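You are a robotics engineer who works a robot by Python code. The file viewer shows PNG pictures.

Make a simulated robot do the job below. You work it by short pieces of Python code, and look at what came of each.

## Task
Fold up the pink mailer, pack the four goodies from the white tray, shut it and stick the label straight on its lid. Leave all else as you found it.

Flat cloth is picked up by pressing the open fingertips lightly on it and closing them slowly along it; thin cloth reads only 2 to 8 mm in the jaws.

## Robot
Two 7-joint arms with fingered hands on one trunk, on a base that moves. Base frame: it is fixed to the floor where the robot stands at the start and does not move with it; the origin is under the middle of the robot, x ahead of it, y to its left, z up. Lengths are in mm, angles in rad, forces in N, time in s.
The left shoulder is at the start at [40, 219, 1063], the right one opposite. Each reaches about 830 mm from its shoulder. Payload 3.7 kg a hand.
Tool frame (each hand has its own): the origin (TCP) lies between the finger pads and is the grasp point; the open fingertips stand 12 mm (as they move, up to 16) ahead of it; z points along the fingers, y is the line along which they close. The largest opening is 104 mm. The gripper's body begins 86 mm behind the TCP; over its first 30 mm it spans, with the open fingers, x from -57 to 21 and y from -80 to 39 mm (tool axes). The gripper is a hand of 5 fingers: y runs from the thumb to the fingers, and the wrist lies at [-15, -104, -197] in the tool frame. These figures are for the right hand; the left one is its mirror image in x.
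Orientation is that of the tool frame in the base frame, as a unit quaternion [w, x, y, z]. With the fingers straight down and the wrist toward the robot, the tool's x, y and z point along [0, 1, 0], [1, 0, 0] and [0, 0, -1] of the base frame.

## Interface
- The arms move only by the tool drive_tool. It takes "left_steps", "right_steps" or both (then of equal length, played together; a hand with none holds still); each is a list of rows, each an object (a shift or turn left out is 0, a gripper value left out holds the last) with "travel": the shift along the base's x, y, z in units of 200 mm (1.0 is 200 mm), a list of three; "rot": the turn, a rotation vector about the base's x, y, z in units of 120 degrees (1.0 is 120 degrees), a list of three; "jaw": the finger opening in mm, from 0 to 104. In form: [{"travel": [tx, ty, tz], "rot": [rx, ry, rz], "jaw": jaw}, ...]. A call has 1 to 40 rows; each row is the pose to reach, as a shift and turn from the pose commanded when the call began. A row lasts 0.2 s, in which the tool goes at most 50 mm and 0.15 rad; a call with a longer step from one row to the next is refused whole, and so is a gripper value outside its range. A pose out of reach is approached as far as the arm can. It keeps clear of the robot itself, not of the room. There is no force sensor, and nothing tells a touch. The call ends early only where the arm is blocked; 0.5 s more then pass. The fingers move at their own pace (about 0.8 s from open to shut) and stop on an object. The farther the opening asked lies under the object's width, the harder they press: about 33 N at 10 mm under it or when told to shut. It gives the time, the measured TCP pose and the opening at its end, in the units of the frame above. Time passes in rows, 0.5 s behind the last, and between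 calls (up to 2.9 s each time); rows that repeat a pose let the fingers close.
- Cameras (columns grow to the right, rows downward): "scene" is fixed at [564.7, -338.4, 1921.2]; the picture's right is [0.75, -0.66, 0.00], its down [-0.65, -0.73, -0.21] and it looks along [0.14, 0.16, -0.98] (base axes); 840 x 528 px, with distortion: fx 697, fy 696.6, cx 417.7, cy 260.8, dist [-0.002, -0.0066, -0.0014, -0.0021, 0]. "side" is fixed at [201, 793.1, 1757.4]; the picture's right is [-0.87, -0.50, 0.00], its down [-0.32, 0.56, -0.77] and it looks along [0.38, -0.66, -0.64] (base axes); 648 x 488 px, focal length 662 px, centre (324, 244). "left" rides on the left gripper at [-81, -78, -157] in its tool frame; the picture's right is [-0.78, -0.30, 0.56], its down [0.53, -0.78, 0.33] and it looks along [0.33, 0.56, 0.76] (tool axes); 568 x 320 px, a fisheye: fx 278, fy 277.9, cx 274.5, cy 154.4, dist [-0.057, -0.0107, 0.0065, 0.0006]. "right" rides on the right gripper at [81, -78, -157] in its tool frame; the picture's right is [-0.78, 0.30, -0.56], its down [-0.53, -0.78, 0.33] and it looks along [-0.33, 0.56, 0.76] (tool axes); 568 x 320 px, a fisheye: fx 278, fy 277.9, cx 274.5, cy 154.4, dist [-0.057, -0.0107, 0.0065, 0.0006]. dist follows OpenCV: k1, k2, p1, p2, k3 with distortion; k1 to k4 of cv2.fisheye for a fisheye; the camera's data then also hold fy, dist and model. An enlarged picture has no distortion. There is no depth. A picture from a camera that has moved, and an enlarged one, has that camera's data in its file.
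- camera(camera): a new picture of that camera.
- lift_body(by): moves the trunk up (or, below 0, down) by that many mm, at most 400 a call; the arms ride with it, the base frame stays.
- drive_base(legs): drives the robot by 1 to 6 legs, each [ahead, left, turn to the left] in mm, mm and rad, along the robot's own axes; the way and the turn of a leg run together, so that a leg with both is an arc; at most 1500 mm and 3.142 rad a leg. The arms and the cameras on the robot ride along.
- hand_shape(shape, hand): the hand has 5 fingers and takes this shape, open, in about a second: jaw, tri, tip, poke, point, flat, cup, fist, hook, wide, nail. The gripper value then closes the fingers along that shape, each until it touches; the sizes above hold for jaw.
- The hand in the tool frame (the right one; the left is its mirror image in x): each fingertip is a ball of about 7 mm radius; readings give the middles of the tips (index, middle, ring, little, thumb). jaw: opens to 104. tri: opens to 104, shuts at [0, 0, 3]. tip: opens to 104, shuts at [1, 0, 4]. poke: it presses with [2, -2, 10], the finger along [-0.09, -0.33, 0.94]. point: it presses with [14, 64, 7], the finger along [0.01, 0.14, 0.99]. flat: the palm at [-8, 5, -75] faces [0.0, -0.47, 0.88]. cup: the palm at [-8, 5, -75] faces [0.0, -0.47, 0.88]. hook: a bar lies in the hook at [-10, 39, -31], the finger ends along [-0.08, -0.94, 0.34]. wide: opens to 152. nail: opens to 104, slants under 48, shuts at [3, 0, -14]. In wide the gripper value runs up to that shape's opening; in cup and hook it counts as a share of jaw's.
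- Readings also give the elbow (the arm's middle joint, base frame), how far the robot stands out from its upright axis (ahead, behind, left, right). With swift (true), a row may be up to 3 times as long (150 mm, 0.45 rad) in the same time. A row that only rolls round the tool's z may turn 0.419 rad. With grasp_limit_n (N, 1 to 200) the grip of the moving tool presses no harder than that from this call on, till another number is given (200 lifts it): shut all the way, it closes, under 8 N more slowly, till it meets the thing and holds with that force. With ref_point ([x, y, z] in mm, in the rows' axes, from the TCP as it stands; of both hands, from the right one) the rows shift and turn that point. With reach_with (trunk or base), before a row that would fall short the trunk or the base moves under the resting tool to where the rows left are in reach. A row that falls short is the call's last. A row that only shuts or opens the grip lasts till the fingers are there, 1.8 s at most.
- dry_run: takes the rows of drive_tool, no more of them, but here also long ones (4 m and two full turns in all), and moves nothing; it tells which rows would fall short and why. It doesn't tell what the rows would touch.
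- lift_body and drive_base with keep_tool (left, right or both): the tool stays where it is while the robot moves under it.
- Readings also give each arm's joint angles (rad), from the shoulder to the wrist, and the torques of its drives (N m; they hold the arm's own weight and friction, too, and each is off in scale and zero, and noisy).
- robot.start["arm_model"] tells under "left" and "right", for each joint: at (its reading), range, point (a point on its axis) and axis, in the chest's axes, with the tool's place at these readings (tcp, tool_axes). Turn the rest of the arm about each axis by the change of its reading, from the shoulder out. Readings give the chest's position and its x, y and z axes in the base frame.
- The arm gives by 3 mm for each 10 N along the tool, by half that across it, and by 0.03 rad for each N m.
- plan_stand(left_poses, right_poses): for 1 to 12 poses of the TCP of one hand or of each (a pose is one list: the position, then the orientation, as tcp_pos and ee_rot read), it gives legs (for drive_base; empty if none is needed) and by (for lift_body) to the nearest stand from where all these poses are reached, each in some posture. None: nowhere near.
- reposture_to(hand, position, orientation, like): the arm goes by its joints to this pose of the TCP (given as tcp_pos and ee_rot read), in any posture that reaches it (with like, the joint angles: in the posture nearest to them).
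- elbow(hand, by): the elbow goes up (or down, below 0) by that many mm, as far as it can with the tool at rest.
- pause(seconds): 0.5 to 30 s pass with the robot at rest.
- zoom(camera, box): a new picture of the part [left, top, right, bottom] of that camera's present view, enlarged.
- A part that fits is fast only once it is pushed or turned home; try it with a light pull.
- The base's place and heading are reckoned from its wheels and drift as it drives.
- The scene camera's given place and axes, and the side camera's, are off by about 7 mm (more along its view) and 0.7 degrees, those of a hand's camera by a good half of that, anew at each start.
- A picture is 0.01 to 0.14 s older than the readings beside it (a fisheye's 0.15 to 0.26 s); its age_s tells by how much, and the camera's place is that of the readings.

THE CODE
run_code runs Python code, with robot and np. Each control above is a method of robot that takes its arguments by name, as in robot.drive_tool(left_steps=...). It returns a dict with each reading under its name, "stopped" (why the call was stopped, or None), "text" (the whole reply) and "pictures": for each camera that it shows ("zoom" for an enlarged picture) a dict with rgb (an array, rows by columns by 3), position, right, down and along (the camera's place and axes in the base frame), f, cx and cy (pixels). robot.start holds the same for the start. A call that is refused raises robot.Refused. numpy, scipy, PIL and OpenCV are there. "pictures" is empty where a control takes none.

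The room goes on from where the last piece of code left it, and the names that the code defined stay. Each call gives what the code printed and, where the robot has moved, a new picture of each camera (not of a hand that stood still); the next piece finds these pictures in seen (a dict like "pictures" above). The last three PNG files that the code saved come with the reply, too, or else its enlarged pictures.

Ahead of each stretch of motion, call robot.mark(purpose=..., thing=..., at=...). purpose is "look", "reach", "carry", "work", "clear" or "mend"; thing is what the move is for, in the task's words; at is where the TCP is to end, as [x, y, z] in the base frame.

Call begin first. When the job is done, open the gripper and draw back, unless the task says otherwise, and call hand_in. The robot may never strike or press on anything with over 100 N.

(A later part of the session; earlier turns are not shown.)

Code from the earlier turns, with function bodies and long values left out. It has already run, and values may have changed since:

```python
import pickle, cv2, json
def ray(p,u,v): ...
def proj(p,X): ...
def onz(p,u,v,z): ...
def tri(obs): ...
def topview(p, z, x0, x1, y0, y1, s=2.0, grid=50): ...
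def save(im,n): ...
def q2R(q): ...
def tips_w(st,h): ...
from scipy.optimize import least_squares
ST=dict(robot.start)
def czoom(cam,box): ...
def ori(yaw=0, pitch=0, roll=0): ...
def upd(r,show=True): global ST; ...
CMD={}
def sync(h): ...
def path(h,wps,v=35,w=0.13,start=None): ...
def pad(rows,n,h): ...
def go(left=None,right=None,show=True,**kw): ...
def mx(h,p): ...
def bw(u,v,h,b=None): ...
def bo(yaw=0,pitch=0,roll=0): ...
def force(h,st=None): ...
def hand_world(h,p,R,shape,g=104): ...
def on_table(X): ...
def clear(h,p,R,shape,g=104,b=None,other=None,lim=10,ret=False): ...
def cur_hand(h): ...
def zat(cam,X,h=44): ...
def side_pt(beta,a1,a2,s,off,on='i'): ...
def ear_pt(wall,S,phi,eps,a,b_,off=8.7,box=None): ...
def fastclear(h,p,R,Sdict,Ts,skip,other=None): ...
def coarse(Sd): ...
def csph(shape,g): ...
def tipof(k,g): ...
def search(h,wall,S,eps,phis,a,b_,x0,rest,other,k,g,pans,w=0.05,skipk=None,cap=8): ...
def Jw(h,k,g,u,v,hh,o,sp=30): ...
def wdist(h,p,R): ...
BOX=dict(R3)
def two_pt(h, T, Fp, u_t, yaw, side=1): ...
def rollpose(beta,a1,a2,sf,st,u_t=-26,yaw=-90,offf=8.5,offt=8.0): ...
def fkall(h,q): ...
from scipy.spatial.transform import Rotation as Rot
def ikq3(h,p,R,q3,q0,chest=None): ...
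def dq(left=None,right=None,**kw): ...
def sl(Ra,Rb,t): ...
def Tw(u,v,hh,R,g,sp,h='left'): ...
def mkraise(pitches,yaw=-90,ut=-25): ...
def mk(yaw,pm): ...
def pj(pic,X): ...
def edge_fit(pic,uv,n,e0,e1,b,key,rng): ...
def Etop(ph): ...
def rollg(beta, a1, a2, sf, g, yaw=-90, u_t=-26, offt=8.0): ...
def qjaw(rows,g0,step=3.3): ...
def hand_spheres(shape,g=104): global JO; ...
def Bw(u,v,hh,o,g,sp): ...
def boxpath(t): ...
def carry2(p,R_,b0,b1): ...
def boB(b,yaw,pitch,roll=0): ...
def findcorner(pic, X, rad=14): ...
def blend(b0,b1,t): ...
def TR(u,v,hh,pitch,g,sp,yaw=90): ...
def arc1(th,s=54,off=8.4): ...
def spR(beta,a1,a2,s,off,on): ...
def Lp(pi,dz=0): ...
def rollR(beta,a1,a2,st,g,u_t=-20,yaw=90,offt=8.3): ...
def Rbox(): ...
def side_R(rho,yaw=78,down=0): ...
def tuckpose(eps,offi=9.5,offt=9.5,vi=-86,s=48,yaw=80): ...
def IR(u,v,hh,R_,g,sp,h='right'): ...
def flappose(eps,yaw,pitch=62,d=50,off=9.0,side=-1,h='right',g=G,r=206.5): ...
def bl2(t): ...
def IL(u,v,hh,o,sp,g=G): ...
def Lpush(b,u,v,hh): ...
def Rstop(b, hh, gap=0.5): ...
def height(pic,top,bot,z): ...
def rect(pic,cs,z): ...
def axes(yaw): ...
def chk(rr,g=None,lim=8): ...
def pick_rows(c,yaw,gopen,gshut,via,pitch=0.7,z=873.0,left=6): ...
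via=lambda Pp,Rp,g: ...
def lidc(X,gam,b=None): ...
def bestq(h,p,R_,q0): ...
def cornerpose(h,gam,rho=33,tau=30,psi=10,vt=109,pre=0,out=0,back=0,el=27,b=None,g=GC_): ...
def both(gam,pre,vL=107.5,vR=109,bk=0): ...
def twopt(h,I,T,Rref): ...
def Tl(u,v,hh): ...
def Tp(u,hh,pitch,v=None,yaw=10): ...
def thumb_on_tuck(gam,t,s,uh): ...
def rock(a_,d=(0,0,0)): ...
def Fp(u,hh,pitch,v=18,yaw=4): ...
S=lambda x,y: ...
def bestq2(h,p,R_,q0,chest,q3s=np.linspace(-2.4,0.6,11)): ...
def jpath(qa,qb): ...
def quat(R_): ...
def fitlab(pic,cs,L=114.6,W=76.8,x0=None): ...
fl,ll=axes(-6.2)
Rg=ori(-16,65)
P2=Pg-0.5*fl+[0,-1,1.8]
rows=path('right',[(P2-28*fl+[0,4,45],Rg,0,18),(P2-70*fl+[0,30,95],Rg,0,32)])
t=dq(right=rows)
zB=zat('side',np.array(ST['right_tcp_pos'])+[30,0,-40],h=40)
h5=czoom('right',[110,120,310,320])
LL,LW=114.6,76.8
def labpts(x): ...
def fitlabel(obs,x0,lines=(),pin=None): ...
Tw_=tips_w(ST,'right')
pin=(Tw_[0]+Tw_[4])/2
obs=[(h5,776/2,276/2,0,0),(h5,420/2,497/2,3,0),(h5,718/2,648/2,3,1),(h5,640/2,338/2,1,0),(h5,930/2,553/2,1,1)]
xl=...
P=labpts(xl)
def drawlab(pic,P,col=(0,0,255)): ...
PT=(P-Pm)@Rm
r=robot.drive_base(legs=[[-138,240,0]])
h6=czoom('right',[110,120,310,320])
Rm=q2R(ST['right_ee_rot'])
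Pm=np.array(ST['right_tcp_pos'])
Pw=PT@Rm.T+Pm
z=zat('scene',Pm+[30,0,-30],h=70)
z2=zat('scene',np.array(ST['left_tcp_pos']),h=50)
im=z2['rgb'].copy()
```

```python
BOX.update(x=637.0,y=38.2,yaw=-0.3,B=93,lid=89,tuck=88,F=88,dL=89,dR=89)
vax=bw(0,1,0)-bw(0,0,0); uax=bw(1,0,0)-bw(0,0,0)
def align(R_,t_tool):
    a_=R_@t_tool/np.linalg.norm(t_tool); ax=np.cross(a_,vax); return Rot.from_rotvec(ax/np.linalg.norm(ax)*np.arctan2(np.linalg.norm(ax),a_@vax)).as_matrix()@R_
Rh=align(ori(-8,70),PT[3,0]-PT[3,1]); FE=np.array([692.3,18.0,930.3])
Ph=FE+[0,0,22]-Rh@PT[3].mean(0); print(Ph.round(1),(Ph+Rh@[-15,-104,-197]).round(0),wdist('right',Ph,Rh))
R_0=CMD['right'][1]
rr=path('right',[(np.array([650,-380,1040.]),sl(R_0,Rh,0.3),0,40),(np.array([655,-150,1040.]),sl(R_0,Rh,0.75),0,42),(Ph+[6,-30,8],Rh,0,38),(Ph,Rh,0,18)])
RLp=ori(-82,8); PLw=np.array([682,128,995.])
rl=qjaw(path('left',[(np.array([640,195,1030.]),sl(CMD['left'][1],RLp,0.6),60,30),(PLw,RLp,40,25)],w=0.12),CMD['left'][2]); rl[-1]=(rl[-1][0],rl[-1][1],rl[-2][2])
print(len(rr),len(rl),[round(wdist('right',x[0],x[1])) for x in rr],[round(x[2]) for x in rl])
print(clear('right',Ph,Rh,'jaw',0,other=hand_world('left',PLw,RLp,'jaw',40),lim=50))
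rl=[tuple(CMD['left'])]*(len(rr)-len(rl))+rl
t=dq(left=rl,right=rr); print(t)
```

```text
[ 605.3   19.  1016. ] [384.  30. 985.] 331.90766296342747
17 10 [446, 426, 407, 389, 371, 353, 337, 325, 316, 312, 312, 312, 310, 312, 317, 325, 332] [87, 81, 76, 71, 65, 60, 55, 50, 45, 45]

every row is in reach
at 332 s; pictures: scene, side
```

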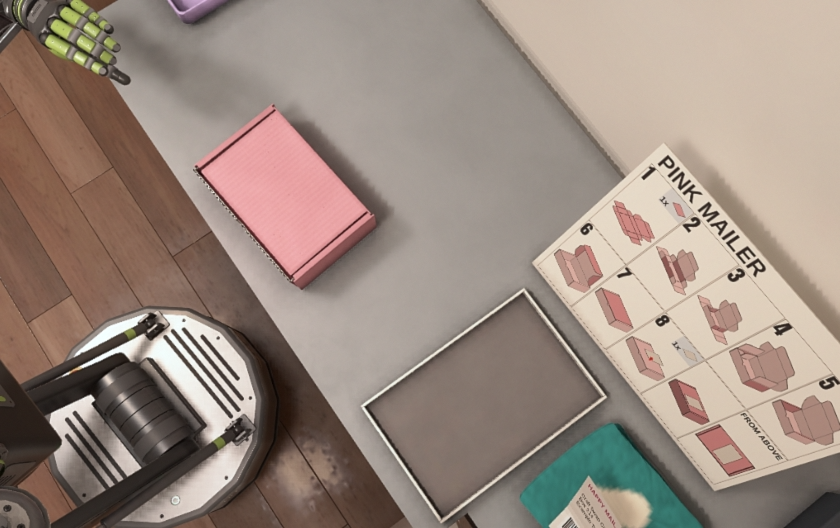

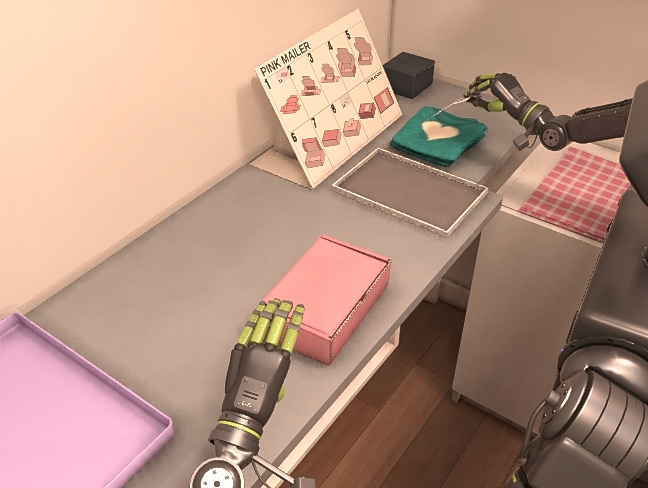

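```python
robot.mark(purpose='carry',thing='label',at=[float(x) for x in Ph])
r=go(left=rl,right=rr); print(ST['right_elbow'],ST['left_elbow'],np.array(ST['right_fingertips']))
Rm=q2R(ST['right_ee_rot']); Pm=np.array(ST['right_tcp_pos']); Pw=PT@Rm.T+Pm
h6=czoom('right',[110,120,310,320]); l6=czoom('left',[300,30,560,290])
save(np.hstack([drawlab(h6,Pw),drawlab(l6,Pw)]),'a.png')
z=zat('scene',[640,18,970],h=62); save(drawlab(z,Pw),'b.png')
zs=zat('side',[640,18,970],h=60); save(drawlab(zs,Pw),'c.png')
```

```text
left at [681.5, 128.2, 996.1] err [-0.5  0.2  1.1] rot err [-0.  -0.  -0.1] gap 45.3 q [1.297, 0.41, -0.951, 1.215, 1.674, -1.356, -0.752] tau [19.22, -1.26, 7.02, 3.55, 0.66, 0.57, 0.25] t 336.0
right at [605.9, 20.8, 1014.3] err [ 0.6  1.8 -1.7] rot err [-0.1 -0.   0. ] gap 0.3 q [0.85, 0.454, -1.485, 2.138, 2.142, 1.674, -1.81] tau [11.79, -0.79, 5.83, 3.47, -0.96, -0.3, 0.16] t 336.0
[378.3, -262.9, 962.5] [442.1, 410.8, 1083.8] [[  6.4   3.3   3.6]
 [-11.4   3.5   4.3]
 [-26.6  -2.3  -1. ]
 [-41.7   2.4 -11.8]
 [  0.3  -7.4   2.1]]
at 336 s; pictures: scene, right, left, side, a.png, b.png, c.png
```

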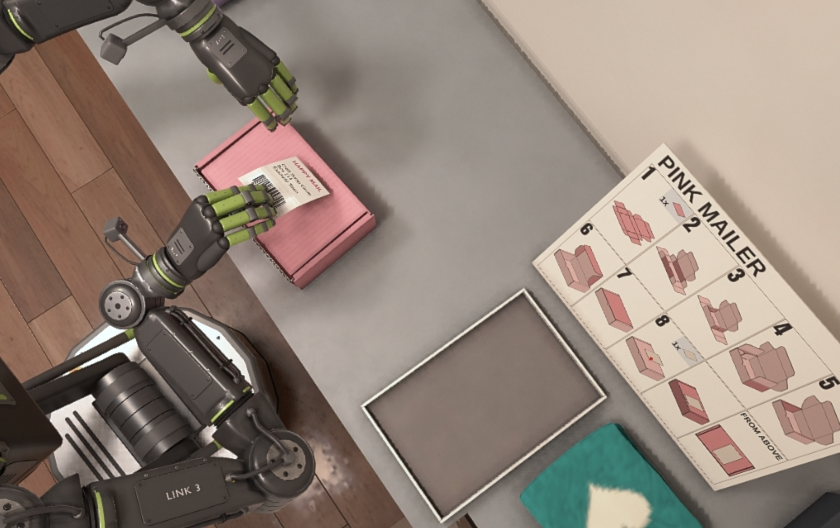

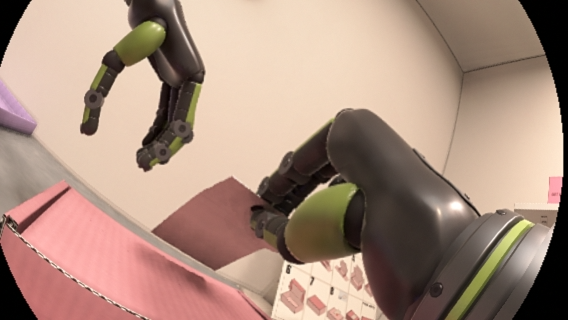

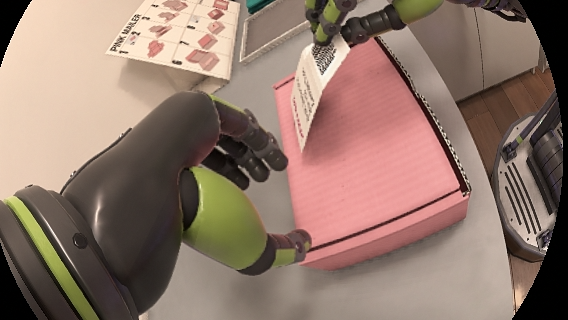

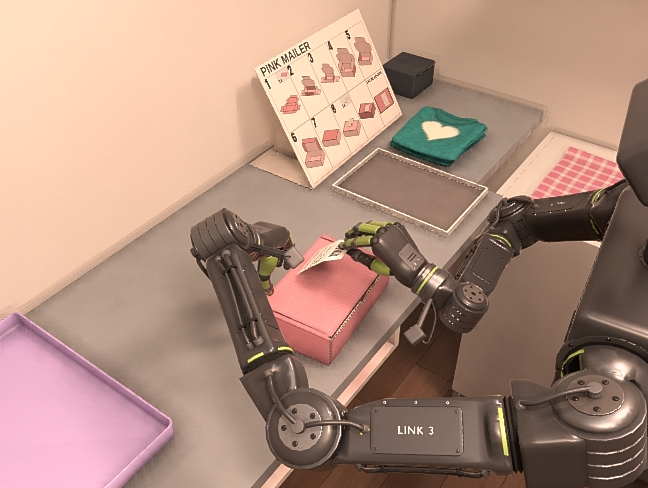

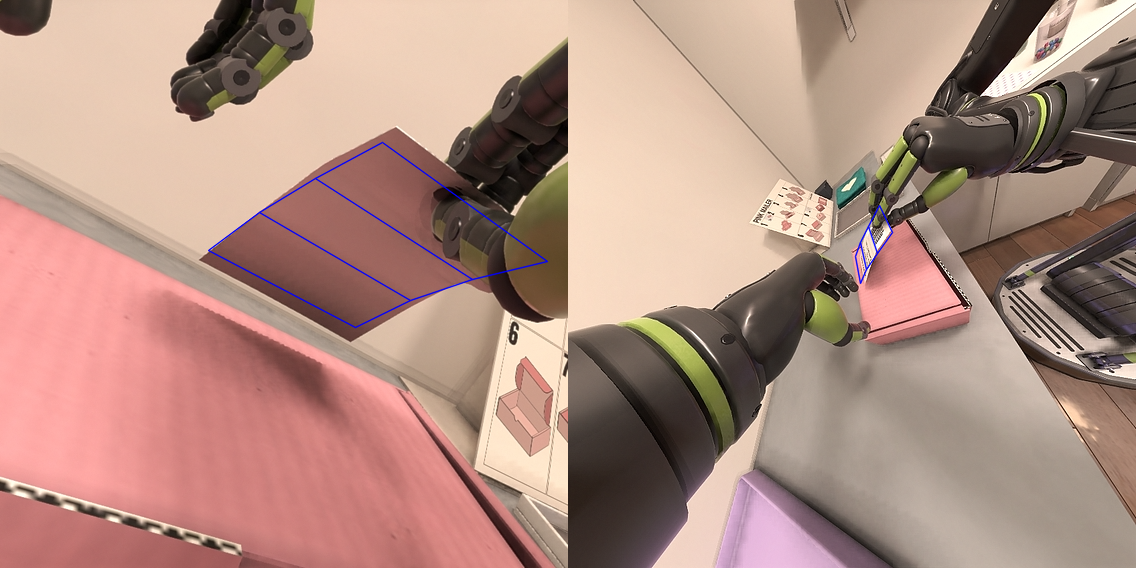

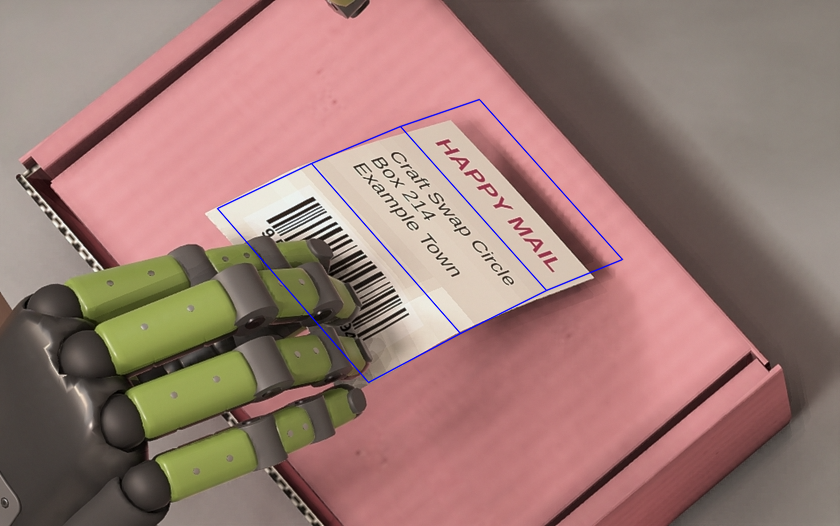

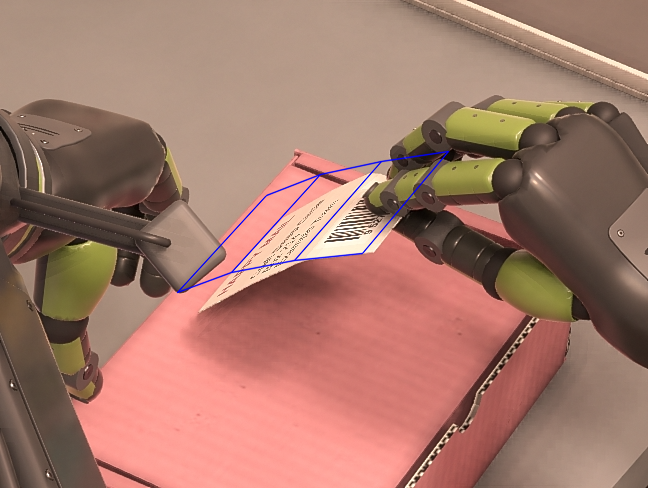

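```python
l7=czoom('left',[270,25,400,165]); save(cv2.resize(l7['rgb'],None,fx=2,fy=2),'a.png')
C={}
for n,o in {'nearL':[(z,205,213),(zs,372,253),(h6,396,127)],'farL':[(z,452,120),(zs,200,312),(h6,200,259)],'farR':[(z,594,279),(h6,352,341)],'farL2':[(z,452,120),(zs,200,312)],'j1L':[(z,305,164),(zs,299,260)]}.items():
    X,e=tri(o); C[n]=X; print(n,X.round(1),e)
d=C['farL']-C['farR']; print(np.linalg.norm(d),np.degrees(np.arctan2(-d[0],d[1])),np.degrees(np.arcsin(d[2]/77)))
```

```text
nearL [ 594.5   59.4 1019.5] [1.2, 1.1, 1.3]
farL [681.1  60.7 947.7] [1.1, 1.3, 1.2]
farR [682.  -15.7 946.9] [0.8, 0.8]
farL2 [681.3  60.1 946.2] [0.7, 0.7]
j1L [630.1  59.  998.4] [0.4, 0.4]
76.4791109872648 0.6805388790067955 0.5618512904388582
at 336 s; pictures: a.png
```

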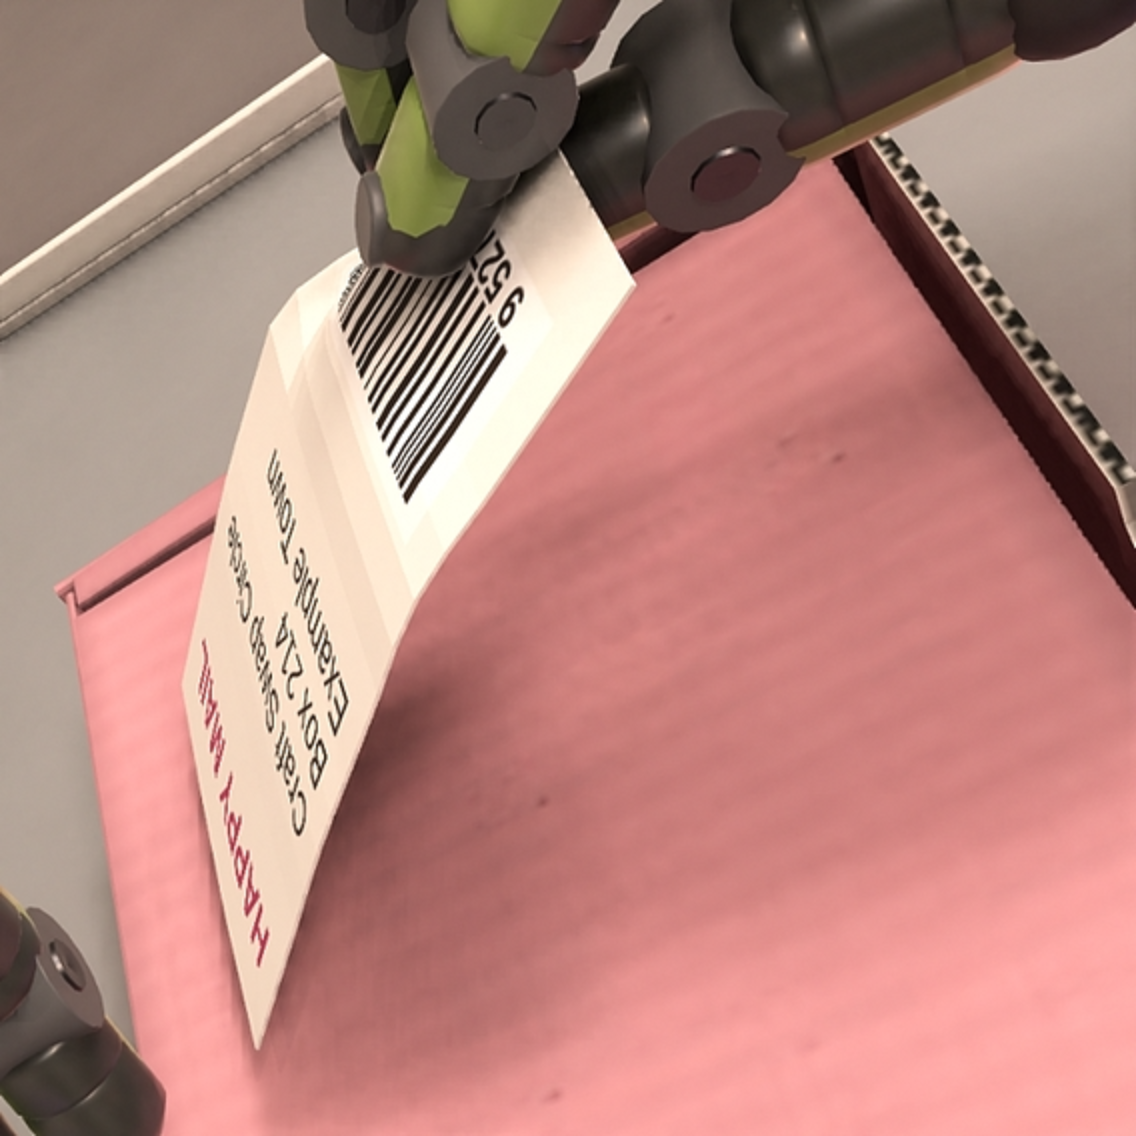

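```python
pc,Rc,_=CMD['right']; PIN=np.array([607.8,21.0,1011.7]); off=PIN-pc
Qz=Rot.from_euler('z',-1.05,degrees=True).as_matrix()
def lay(beta,alpha,lift=0,far=692.3):
    b_,a_=np.radians([beta,alpha]); X=np.array([far-72.6*np.cos(b_)-26*np.cos(a_),18.2,930.6+72.6*np.sin(b_)+26*np.sin(a_)+lift])
    Q=Qz@Rot.from_euler('y',alpha-31,degrees=True).as_matrix(); return X-Q@off,Q@Rc,0
rr=[lay(45,31,9),lay(45,31,2),lay(39,33),lay(30,36),lay(20,40),lay(11,43),lay(4,45),lay(-1,46)]
GL=CMD['left'][2]; RLp=bo(-88,1)
PLp=bw(24,-20,68+12)
rl=[tuple(CMD['left'])]*3+path('left',[(PLp+[6,30,38],RLp,GL,30),(PLp+[0,0,18],RLp,GL,20)])
n=max(len(rl),len(rr))
for l,r_ in zip(pad(rl,n,'left'),pad(rr,n,'right')): print(r_[0].round(1),clear('right',r_[0],r_[1],'jaw',0,other=hand_world('left',l[0],l[1],'jaw',GL),lim=22)[:150])
print(clear('right',rr[-1][0],rr[-1][1],'jaw',0,other=hand_world('left',PLp,RLp,'jaw',GL),lim=22)); print([ (PLp+RLp@mx('left',tipof(k,GL))).round(0) for k in 'imrt'])
print(dq(left=pad(rl,n,'left'),right=pad(rr,n,'right')))
```

```text
[ 616.1   16.2 1008.6] 
[ 616.1   16.2 1001.6] 
[611.7  16.2 994.8] 
[606.2  16.2 986.7] 
[602.3  16.2 976.8] 
[600.4  16.2 966.9] 
[600.   16.2 958.8] t/lid:16 t/F:16 t/tuck:18
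[600.3  16.2 952.8] t/lid:10 t/F:11 t/tuck:12 i/lid:21
t/lid:10 t/F:11 t/tuck:12 i/lid:21
[array([656., -11., 939.]), array([673., -11., 939.]), array([689., -11., 943.]), array([660.,  48., 939.])]
every row is in reach
at 336 s; pictures: scene, side
```

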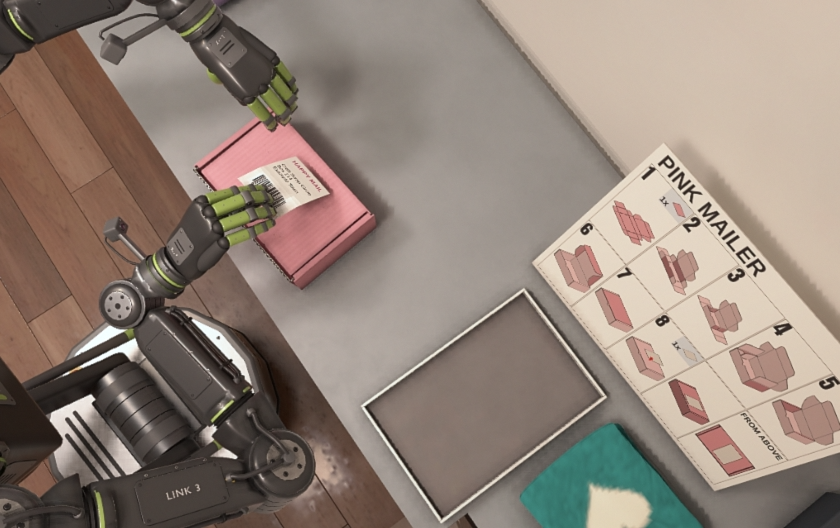

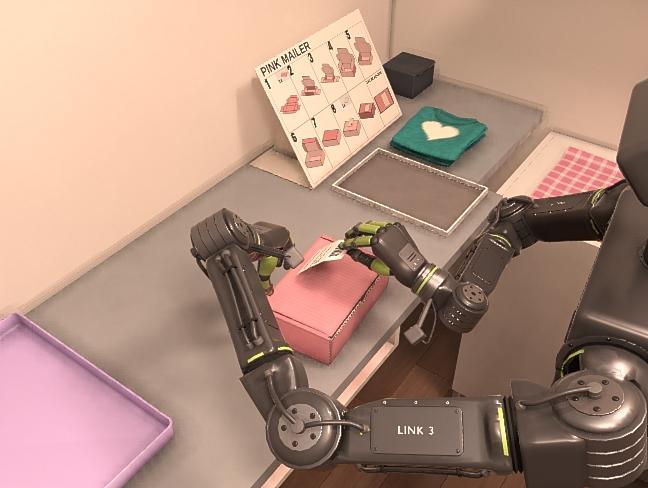

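```python
rl=[tuple(CMD['left'])]*4+path('left',[(PLp+[4,40,38],RLp,GL,22)])
n=max(len(rl),len(rr)); t=dq(left=pad(rl,n,'left'),right=pad(rr,n,'right')); print(t,len(rl),len(rr))
if t.startswith('every'):
    robot.mark(purpose='carry',thing='label',at=[float(x) for x in rr[-1][0]])
    r=go(left=rl,right=rr); print(np.array(ST['right_fingertips']))
    TG=np.array([[bw(u_,v_,68.2-(70-u_)*0.03) for v_ in(-20+38.4,-20-38.4)] for u_ in(-59.3,-17.3,20,55.3)])
    z=zat('scene',[640,18,935],h=62); save(drawlab(z,TG),'b.png')
    h6=czoom('right',[110,120,310,320]); l7=czoom('left',[230,60,430,260]); save(np.hstack([drawlab(h6,TG),drawlab(l7,TG)]),'a.png')
    zs=zat('side',[640,18,950],h=50); save(drawlab(zs,TG),'c.png')
```

```text
every row is in reach 8 8
left at [665.3, 58.4, 980.0] err [ 0.4  0.3 -0.3] rot err [-0.   0.   0.1] gap 45.3 q [1.351, 0.216, -1.042, 1.121, 1.599, -1.398, -0.737] tau [19.79, -2.94, 7.11, 3.18, 0.52, 0.49, 0.26] t 338.3
right at [599.2, 16.8, 952.9] err [-1.1  0.6  0.1] rot err [-0.1 -0.1  0.1] gap 0.3 q [0.789, 0.449, -1.442, 2.143, 2.354, 1.698, -1.843] tau [10.43, -0.48, 5.14, 3.24, -0.75, -0.22, 0.11] t 338.3
[[  6.1   2.2   3.8]
 [-10.1   1.8   3.8]
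 [-26.9  -1.3   0.5]
 [-41.7   2.4 -11.8]
 [ -0.1  -8.3   3.2]]
at 338 s; pictures: scene, right, left, side, b.png, a.png, c.png
```

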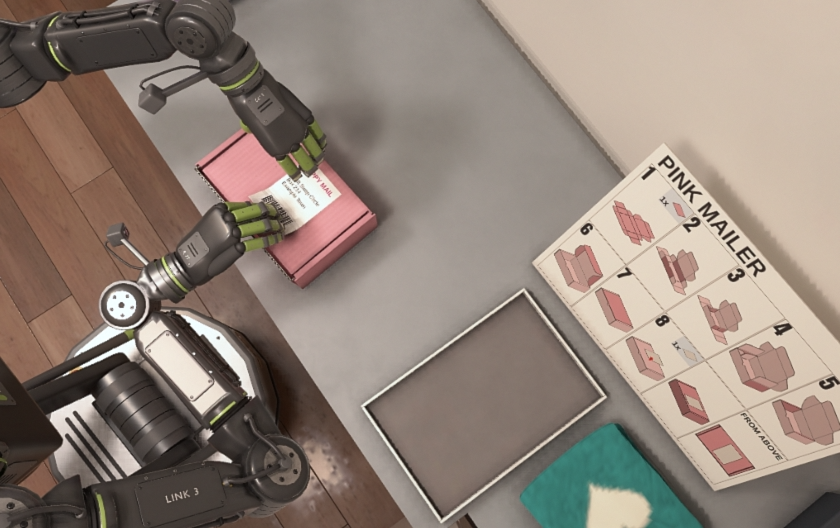

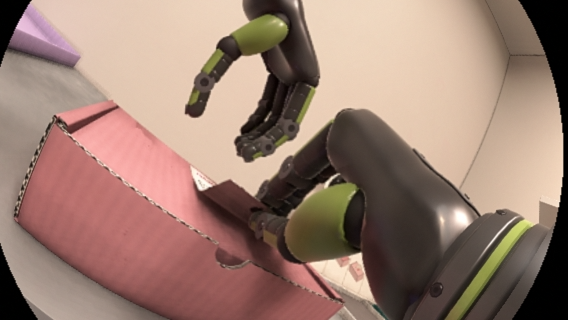

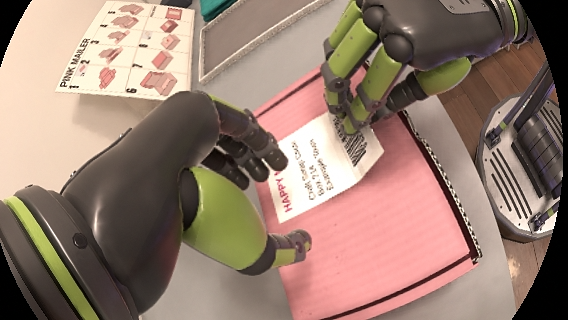

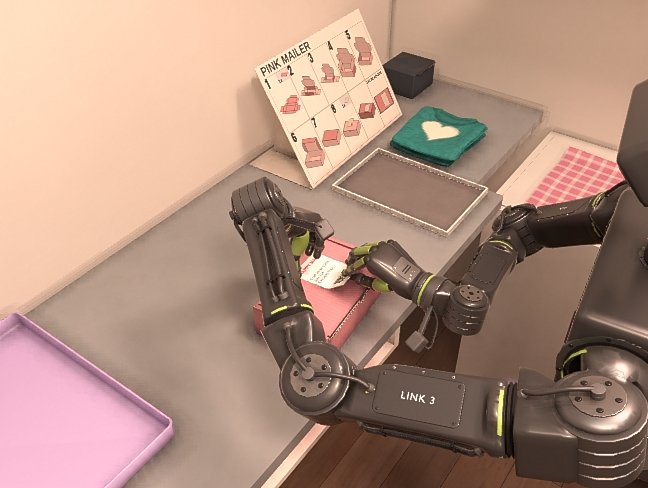

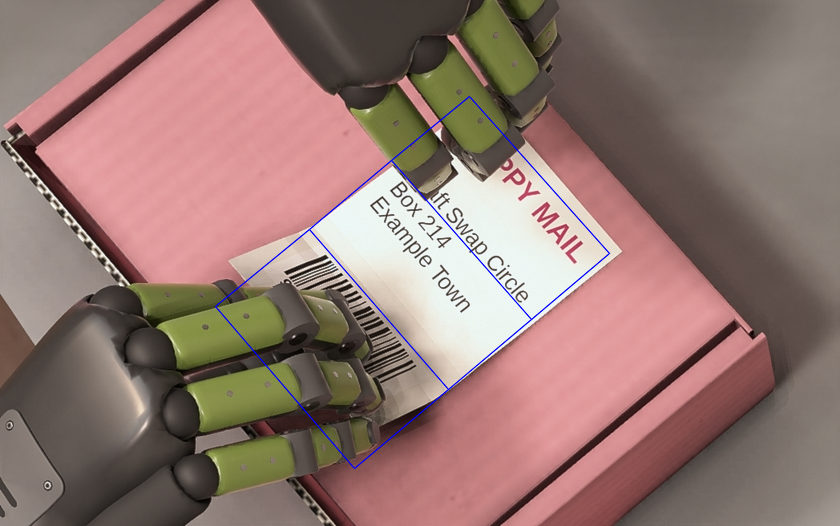

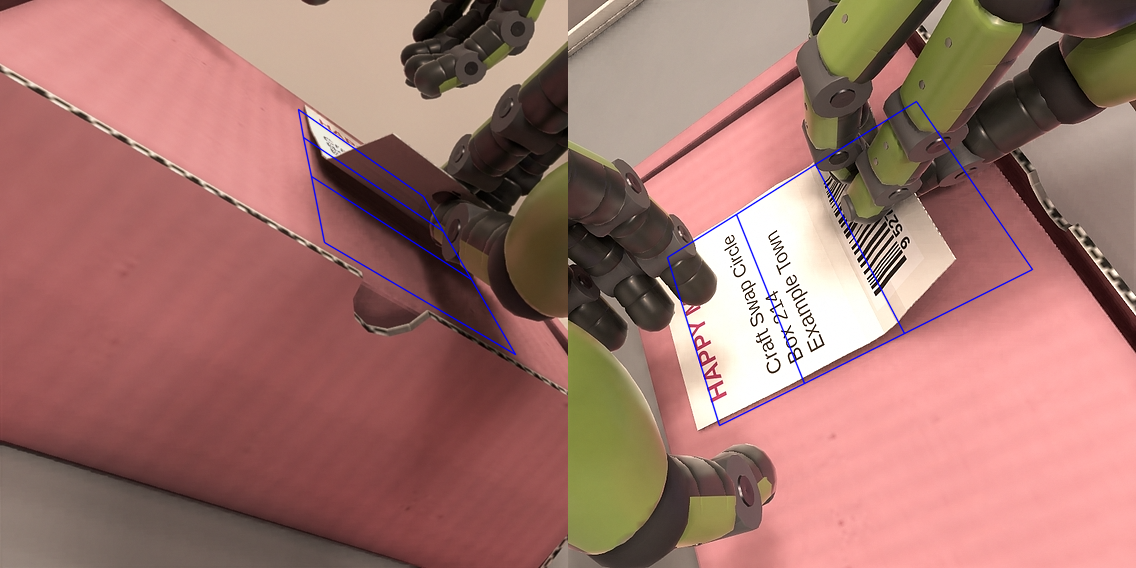

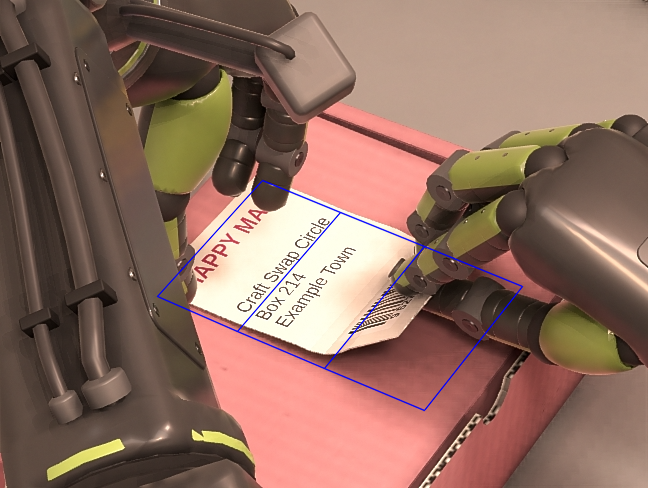

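```python
def hd(A,B_): d=B_-A; return round(float(np.degrees(np.arctan2(d[1],d[0]))),2)
BR=onz(z,735,318,930.5); RE=onz(z,484,524,927.5); BE=onz(z,548,108,930.5); FLc=onz(z,37,150,926.5); LE=onz(z,218,2,928.5)
print('lid BR',BR.round(1),'FL',FLc.round(1),'right edge',hd(RE,BR),'left edge',hd(FLc,LE),'back edge',hd(BR,BE)-90)
FR_=onz(z,622,252,930.7); FE_=onz(z,521,136,930.7); print('label far right',FR_.round(1),'far edge',hd(FR_,FE_)-90)
X,e=tri([(z,302,234),(zs,335,355),(h6,333,160),(l7,892-568,325)]); print('bend left',X.round(1),e)
X2,e=tri([(l7,698-568,430),(h6,305,105)]); print('far left',X2.round(1),e,onz(l7,698-568,430,930.7).round(1))
X3,e=tri([(z,229,261),(h6,391,134),(l7,955-568,257),(zs,397,339)]); print('near left',X3.round(1),e)
print('long edge',hd(onz(z,440,396,933.5),FR_))
tv=topview(z,930.5,550,730,-80,160,s=4,grid=20); save(tv,'a.png')
```

```text
lid BR [709.4 -67.1 930.5] FL [566.7 143.4 926.5] right edge -1.15 left edge 0.15 back edge -0.5499999999999972
label far right [695.6 -23.  930.7] far edge -1.0400000000000063
bend left [618.   54.9 935.5] [1.8, 1.8, 1.1, 2.9]
far left [700.4  54.  931.8] [0.7, 0.7] [701.   54.3 930.7]
near left [591.9  55.3 956.6] [1.2, 1.4, 2.0, 1.8]
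long edge -0.8
at 338 s; pictures: a.png
```

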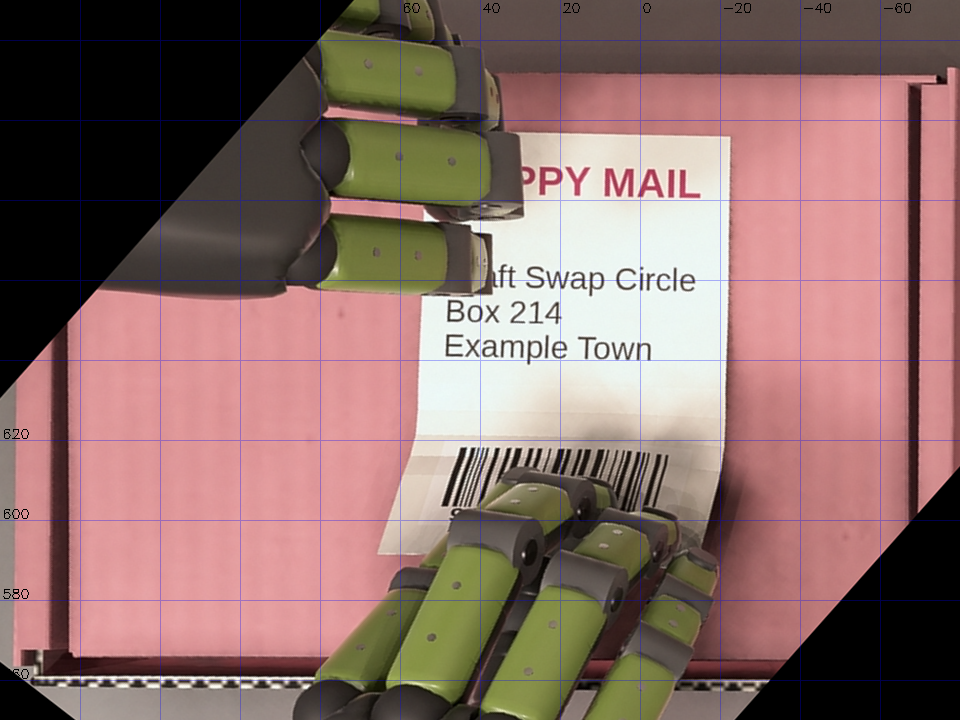

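```python
BOX.update(x=639.3,y=38.5,yaw=-0.6)
PLp=np.array([660,15.5,941.5]); RLp=bo(-90,0.8)
rl=path('left',[(PLp+[0,6,16],RLp,GL,24),(PLp+[0,0,2],RLp,GL,10),(PLp+[0,0,-9],RLp,GL,6)])
pR,RR_,_=CMD['right']
rr=[(pR+[0.5*t_,0,-3.5*t_],RR_,0) for t_ in np.clip(np.linspace(-0.5,1.3,len(rl)),0,1)]
t=dq(left=rl,right=rr); print(t,len(rl))
if t.startswith('every'):
    robot.mark(purpose='work',thing='label (press it on the lid)',at=[float(x) for x in rl[-1][0]])
    r=go(left=rl,right=rr); print(tips_w(ST,'left').round(1)); force('left')
    h6=czoom('right',[150,130,310,290]); l7=czoom('left',[230,60,430,260]); save(np.hstack([h6['rgb'],l7['rgb']]),'a.png')
```

```text
every row is in reach 6
left at [660.8, 14.5, 942.3] err [ 0.8 -1.   9.8] rot err [-0.1 -0.5  0. ] gap 45.2 q [1.304, 0.103, -1.072, 1.033, 1.548, -1.333, -0.787] tau [10.62, -2.5, 1.05, 0.96, -0.61, -0.31, 0.1] t 340.4
right at [600.2, 15.4, 950.9] err [-0.6 -0.8  1.6] rot err [-0.2  0.   0.2] gap 0.3 q [0.784, 0.452, -1.443, 2.133, 2.354, 1.686, -1.831] tau [11.19, 0.09, 5.7, 3.33, -1.14, 0.07, 0.16] t 340.4
[[654.7 -15.7 939. ]
 [671.8 -14.7 938.4]
 [688.7 -15.8 943. ]
 [702.6 -17.2 955.6]
 [661.4  45.8 939.3]]
left wrist residual [-0.95, -0.65, -0.17] min-norm F [ 1.1  4.4 -2.5]
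at 340 s; pictures: scene, right, left, side, a.png
```

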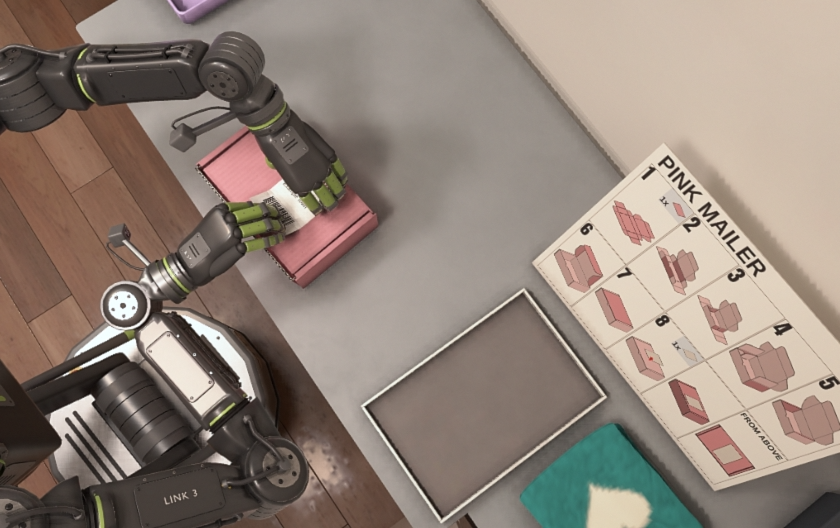

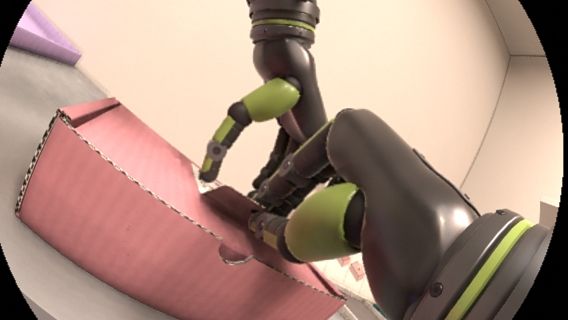

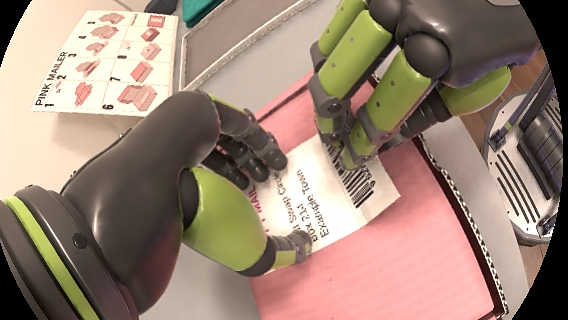

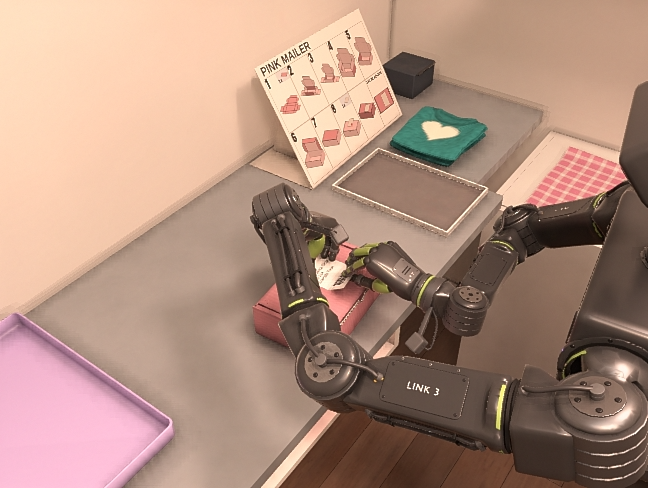

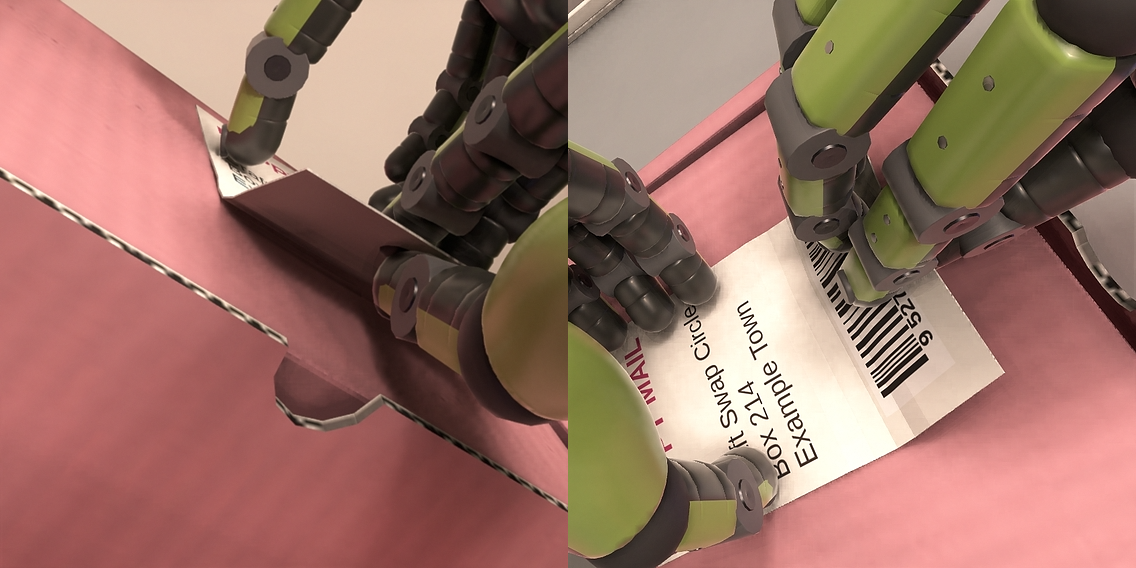

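```python
pR,RR_,_=CMD['right']
rr=[(pR+[0,0,3],RR_,8),(pR+[-3,0,7],RR_,18),(pR+[-14,0,9],RR_,22),(pR+[-32,-2,11],RR_,22)]
rr+=path('right',[(pR+[-46,-22,18],RR_,22,24),(np.array([572,-110,990.]),RR_,22,40),(np.array([600,-190,1005.]),RR_,22,36)],start=list(rr[-1]))
oth=cur_hand('left')
for r_ in rr: print(r_[0].round(0),round(wdist('right',r_[0],r_[1])),clear('right',r_[0],r_[1],'jaw',r_[2],other=oth,lim=12))
t=dq(right=rr); print(t)
if t.startswith('every'):
    robot.mark(purpose='clear',thing='label',at=[float(x) for x in rr[-1][0]])
    r=go(right=rr[:4],grasp_limit_n=200)
    l7=czoom('left',[270,60,470,260]); h6=czoom('right',[130,120,310,300]); save(np.hstack([h6['rgb'],l7['rgb']]),'a.png'); rrest=rr[4:]
```

```text
[601.  16. 952.] 331 t/lid:6 t/F:8 t/tuck:9
[598.  16. 956.] 327 t/lid:7 t/F:9 t/tuck:10
[587.  16. 958.] 318 t/F:7 t/lid:8 t/tuck:9
[569.  14. 960.] 304 t/F:7 t/lid:12 t/tuck:12
[555.  -2. 966.] 284 
[557. -28. 973.] 268 
[562. -64. 981.] 252 
[ 570. -101.  988.] 243 
[ 578. -132.  994.] 241 
[ 588. -162. 1000.] 246 
[ 600. -190. 1005.] 256 
every row is in reach
right at [572.9, 12.4, 960.1] err [ 4.1 -1.8 -0.2] rot err [-0.1 -0.1 -0.1] gap 25.4 q [0.717, 0.449, -1.422, 2.229, 2.283, 1.733, -1.92] tau [9.95, -2.14, 4.34, 6.23, -1.59, 0.1, -0.03] t 341.7
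at 342 s; pictures: scene, right, side, a.png
```

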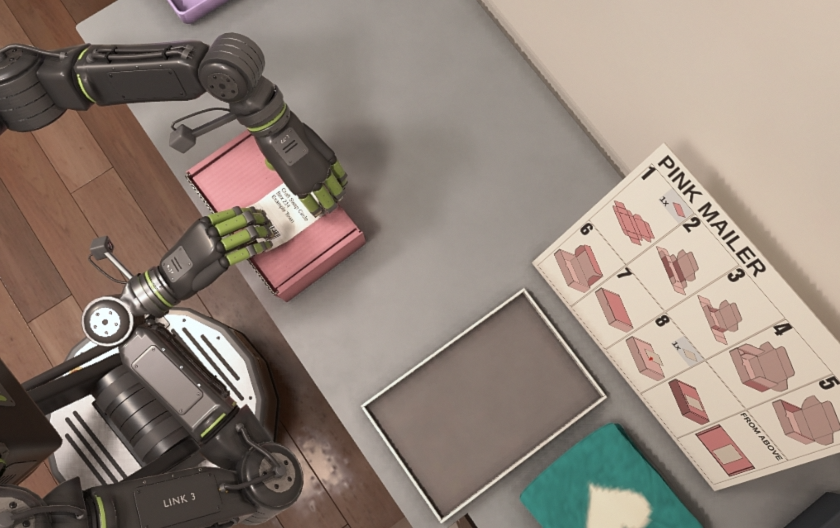

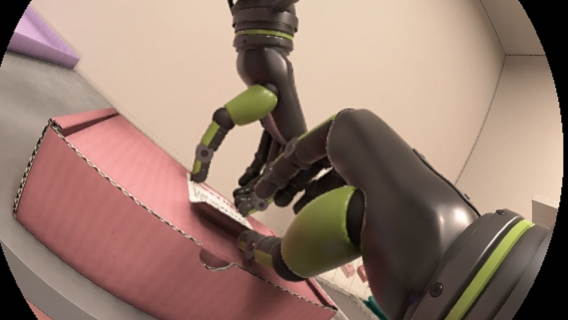

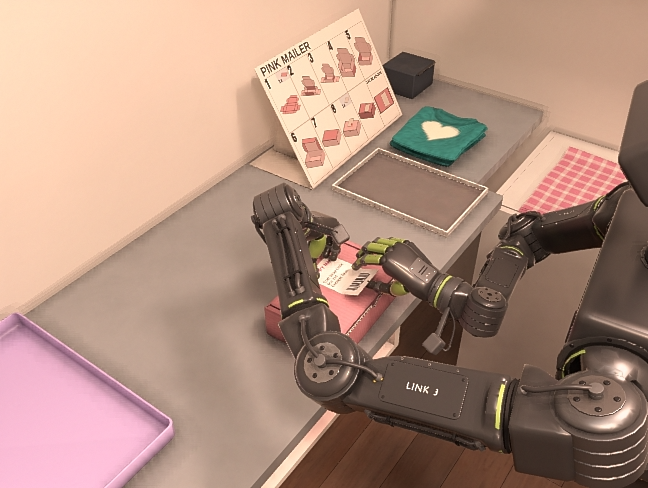

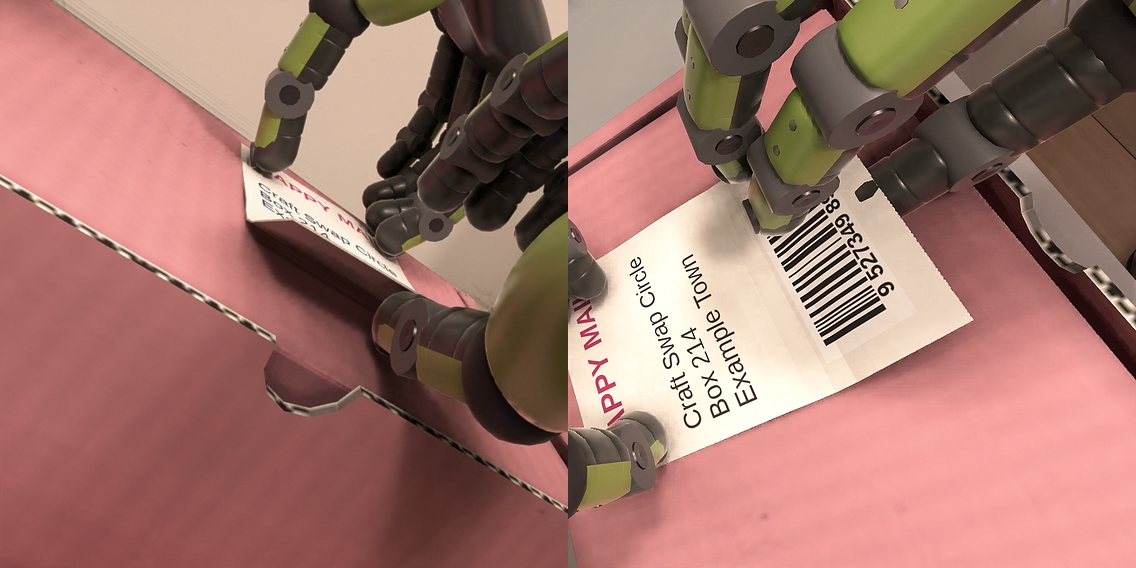

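```python
r1=czoom('right',[205,205,305,305]); l1=czoom('left',[350,80,450,180]); save(np.hstack([r1['rgb'],l1['rgb']]),'a.png')
s1=zat('side',tips_w(ST,'right')[4]+[-12,0,-4],h=17); save(s1['rgb'],'b.png')
z=zat('scene',[615,18,935],h=75); save(z['rgb'],'c.png')
print(tips_w(ST,'right').round(1),np.array(ST['right_fingertips'])[4]); force('right'); print(np.round(r1['position']))
```

```text
[[587.4  17.  972.3]
 [585.2   0.9 974.4]
 [579.8 -15.6 977.4]
 [569.2 -27.  985.6]
 [560.5  13.  937.9]] [  1.2 -25.3   2.3]
right wrist residual [-0.5, 0.37, -0.13] min-norm F [ 0.  -2.2  1.8]
[412. 116. 982.]
at 342 s; pictures: a.png, b.png, c.png
```

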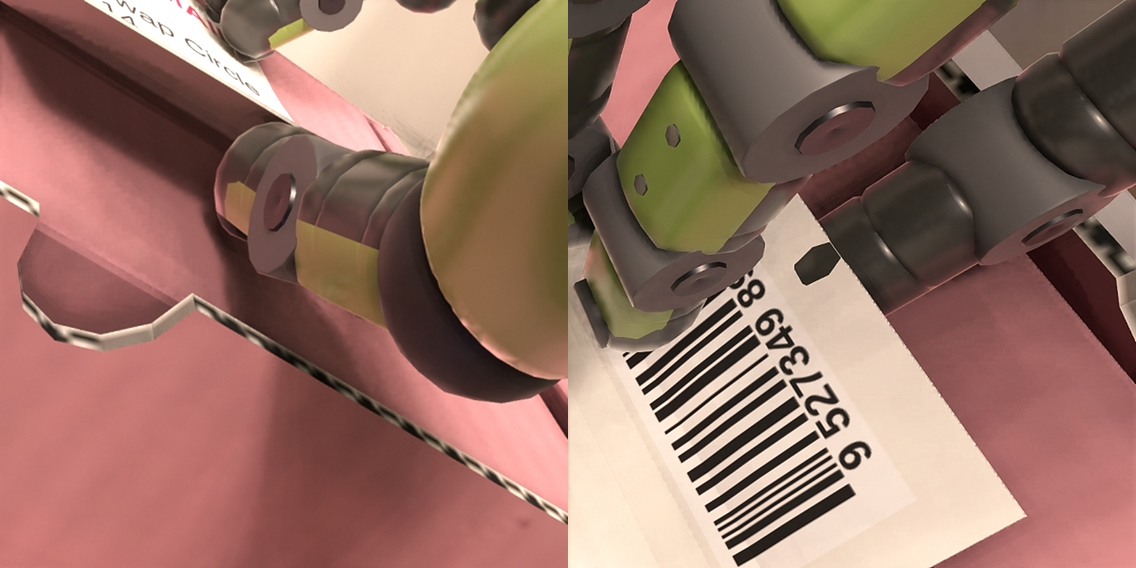

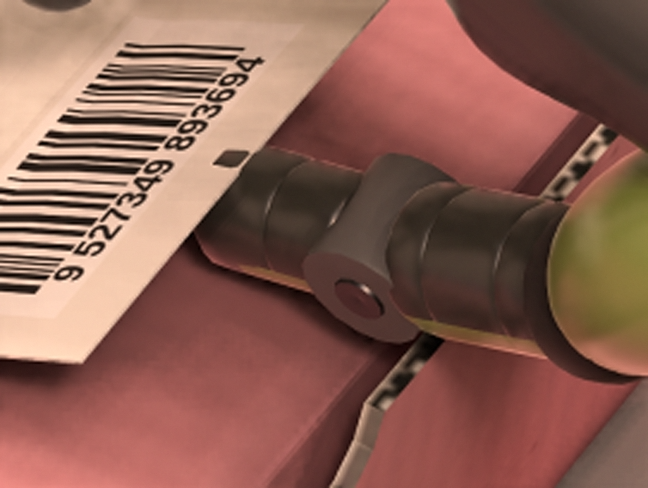

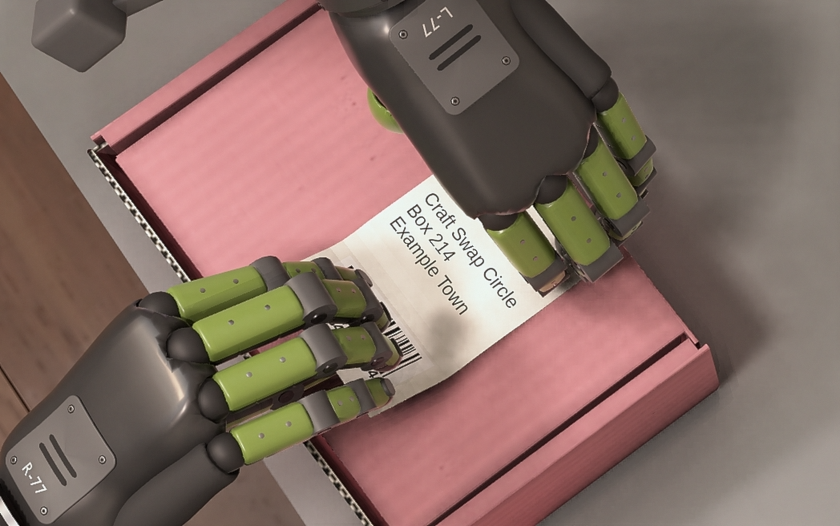

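```python
print(np.array(ST['right_fingertips']))
pR,RR_,gR=CMD['right']
rr=[(pR+[2,0,5],RR_,gR),(pR+[2,0,9],RR_,gR)]
robot.mark(purpose='mend',thing='label (free the thumb from under it)',at=[float(x) for x in rr[-1][0]])
r=go(right=rr); force('right'); print(np.array(ST['right_fingertips']),tips_w(ST,'right')[4])
r1=czoom('right',[205,205,305,305]); l1=czoom('left',[350,80,450,180]); save(np.hstack([r1['rgb'],l1['rgb']]),'a.png')
s1=zat('side',tips_w(ST,'right')[4]+[-12,0,-4],h=17); save(s1['rgb'],'b.png')
```

```text
[[  5.2  18.3   4.2]
 [-11.2  18.7   3.8]
 [-28.5  17.9   0.3]
 [-41.8  18.5 -11.1]
 [  1.2 -25.3   2.3]]
right at [573.0, 13.5, 967.8] err [ 2.2 -0.7 -1.5] rot err [-0.1 -0.1 -0.1] gap 25.4 q [0.712, 0.438, -1.391, 2.244, 2.295, 1.73, -1.955] tau [11.11, -1.61, 5.22, 5.39, -1.51, -0.13, 0.02] t 342.6
right wrist residual [-0.43, 0.17, -0.08] min-norm F [ 0.1 -1.3  1.6]
[[  5.2  18.3   4.2]
 [-11.2  18.7   3.8]
 [-28.5  19.5  -0.2]
 [-43.   21.3 -12.9]
 [ -0.9 -21.2   3. ]] [563.2  12.  948.8]
at 343 s; pictures: scene, right, side, a.png, b.png
```

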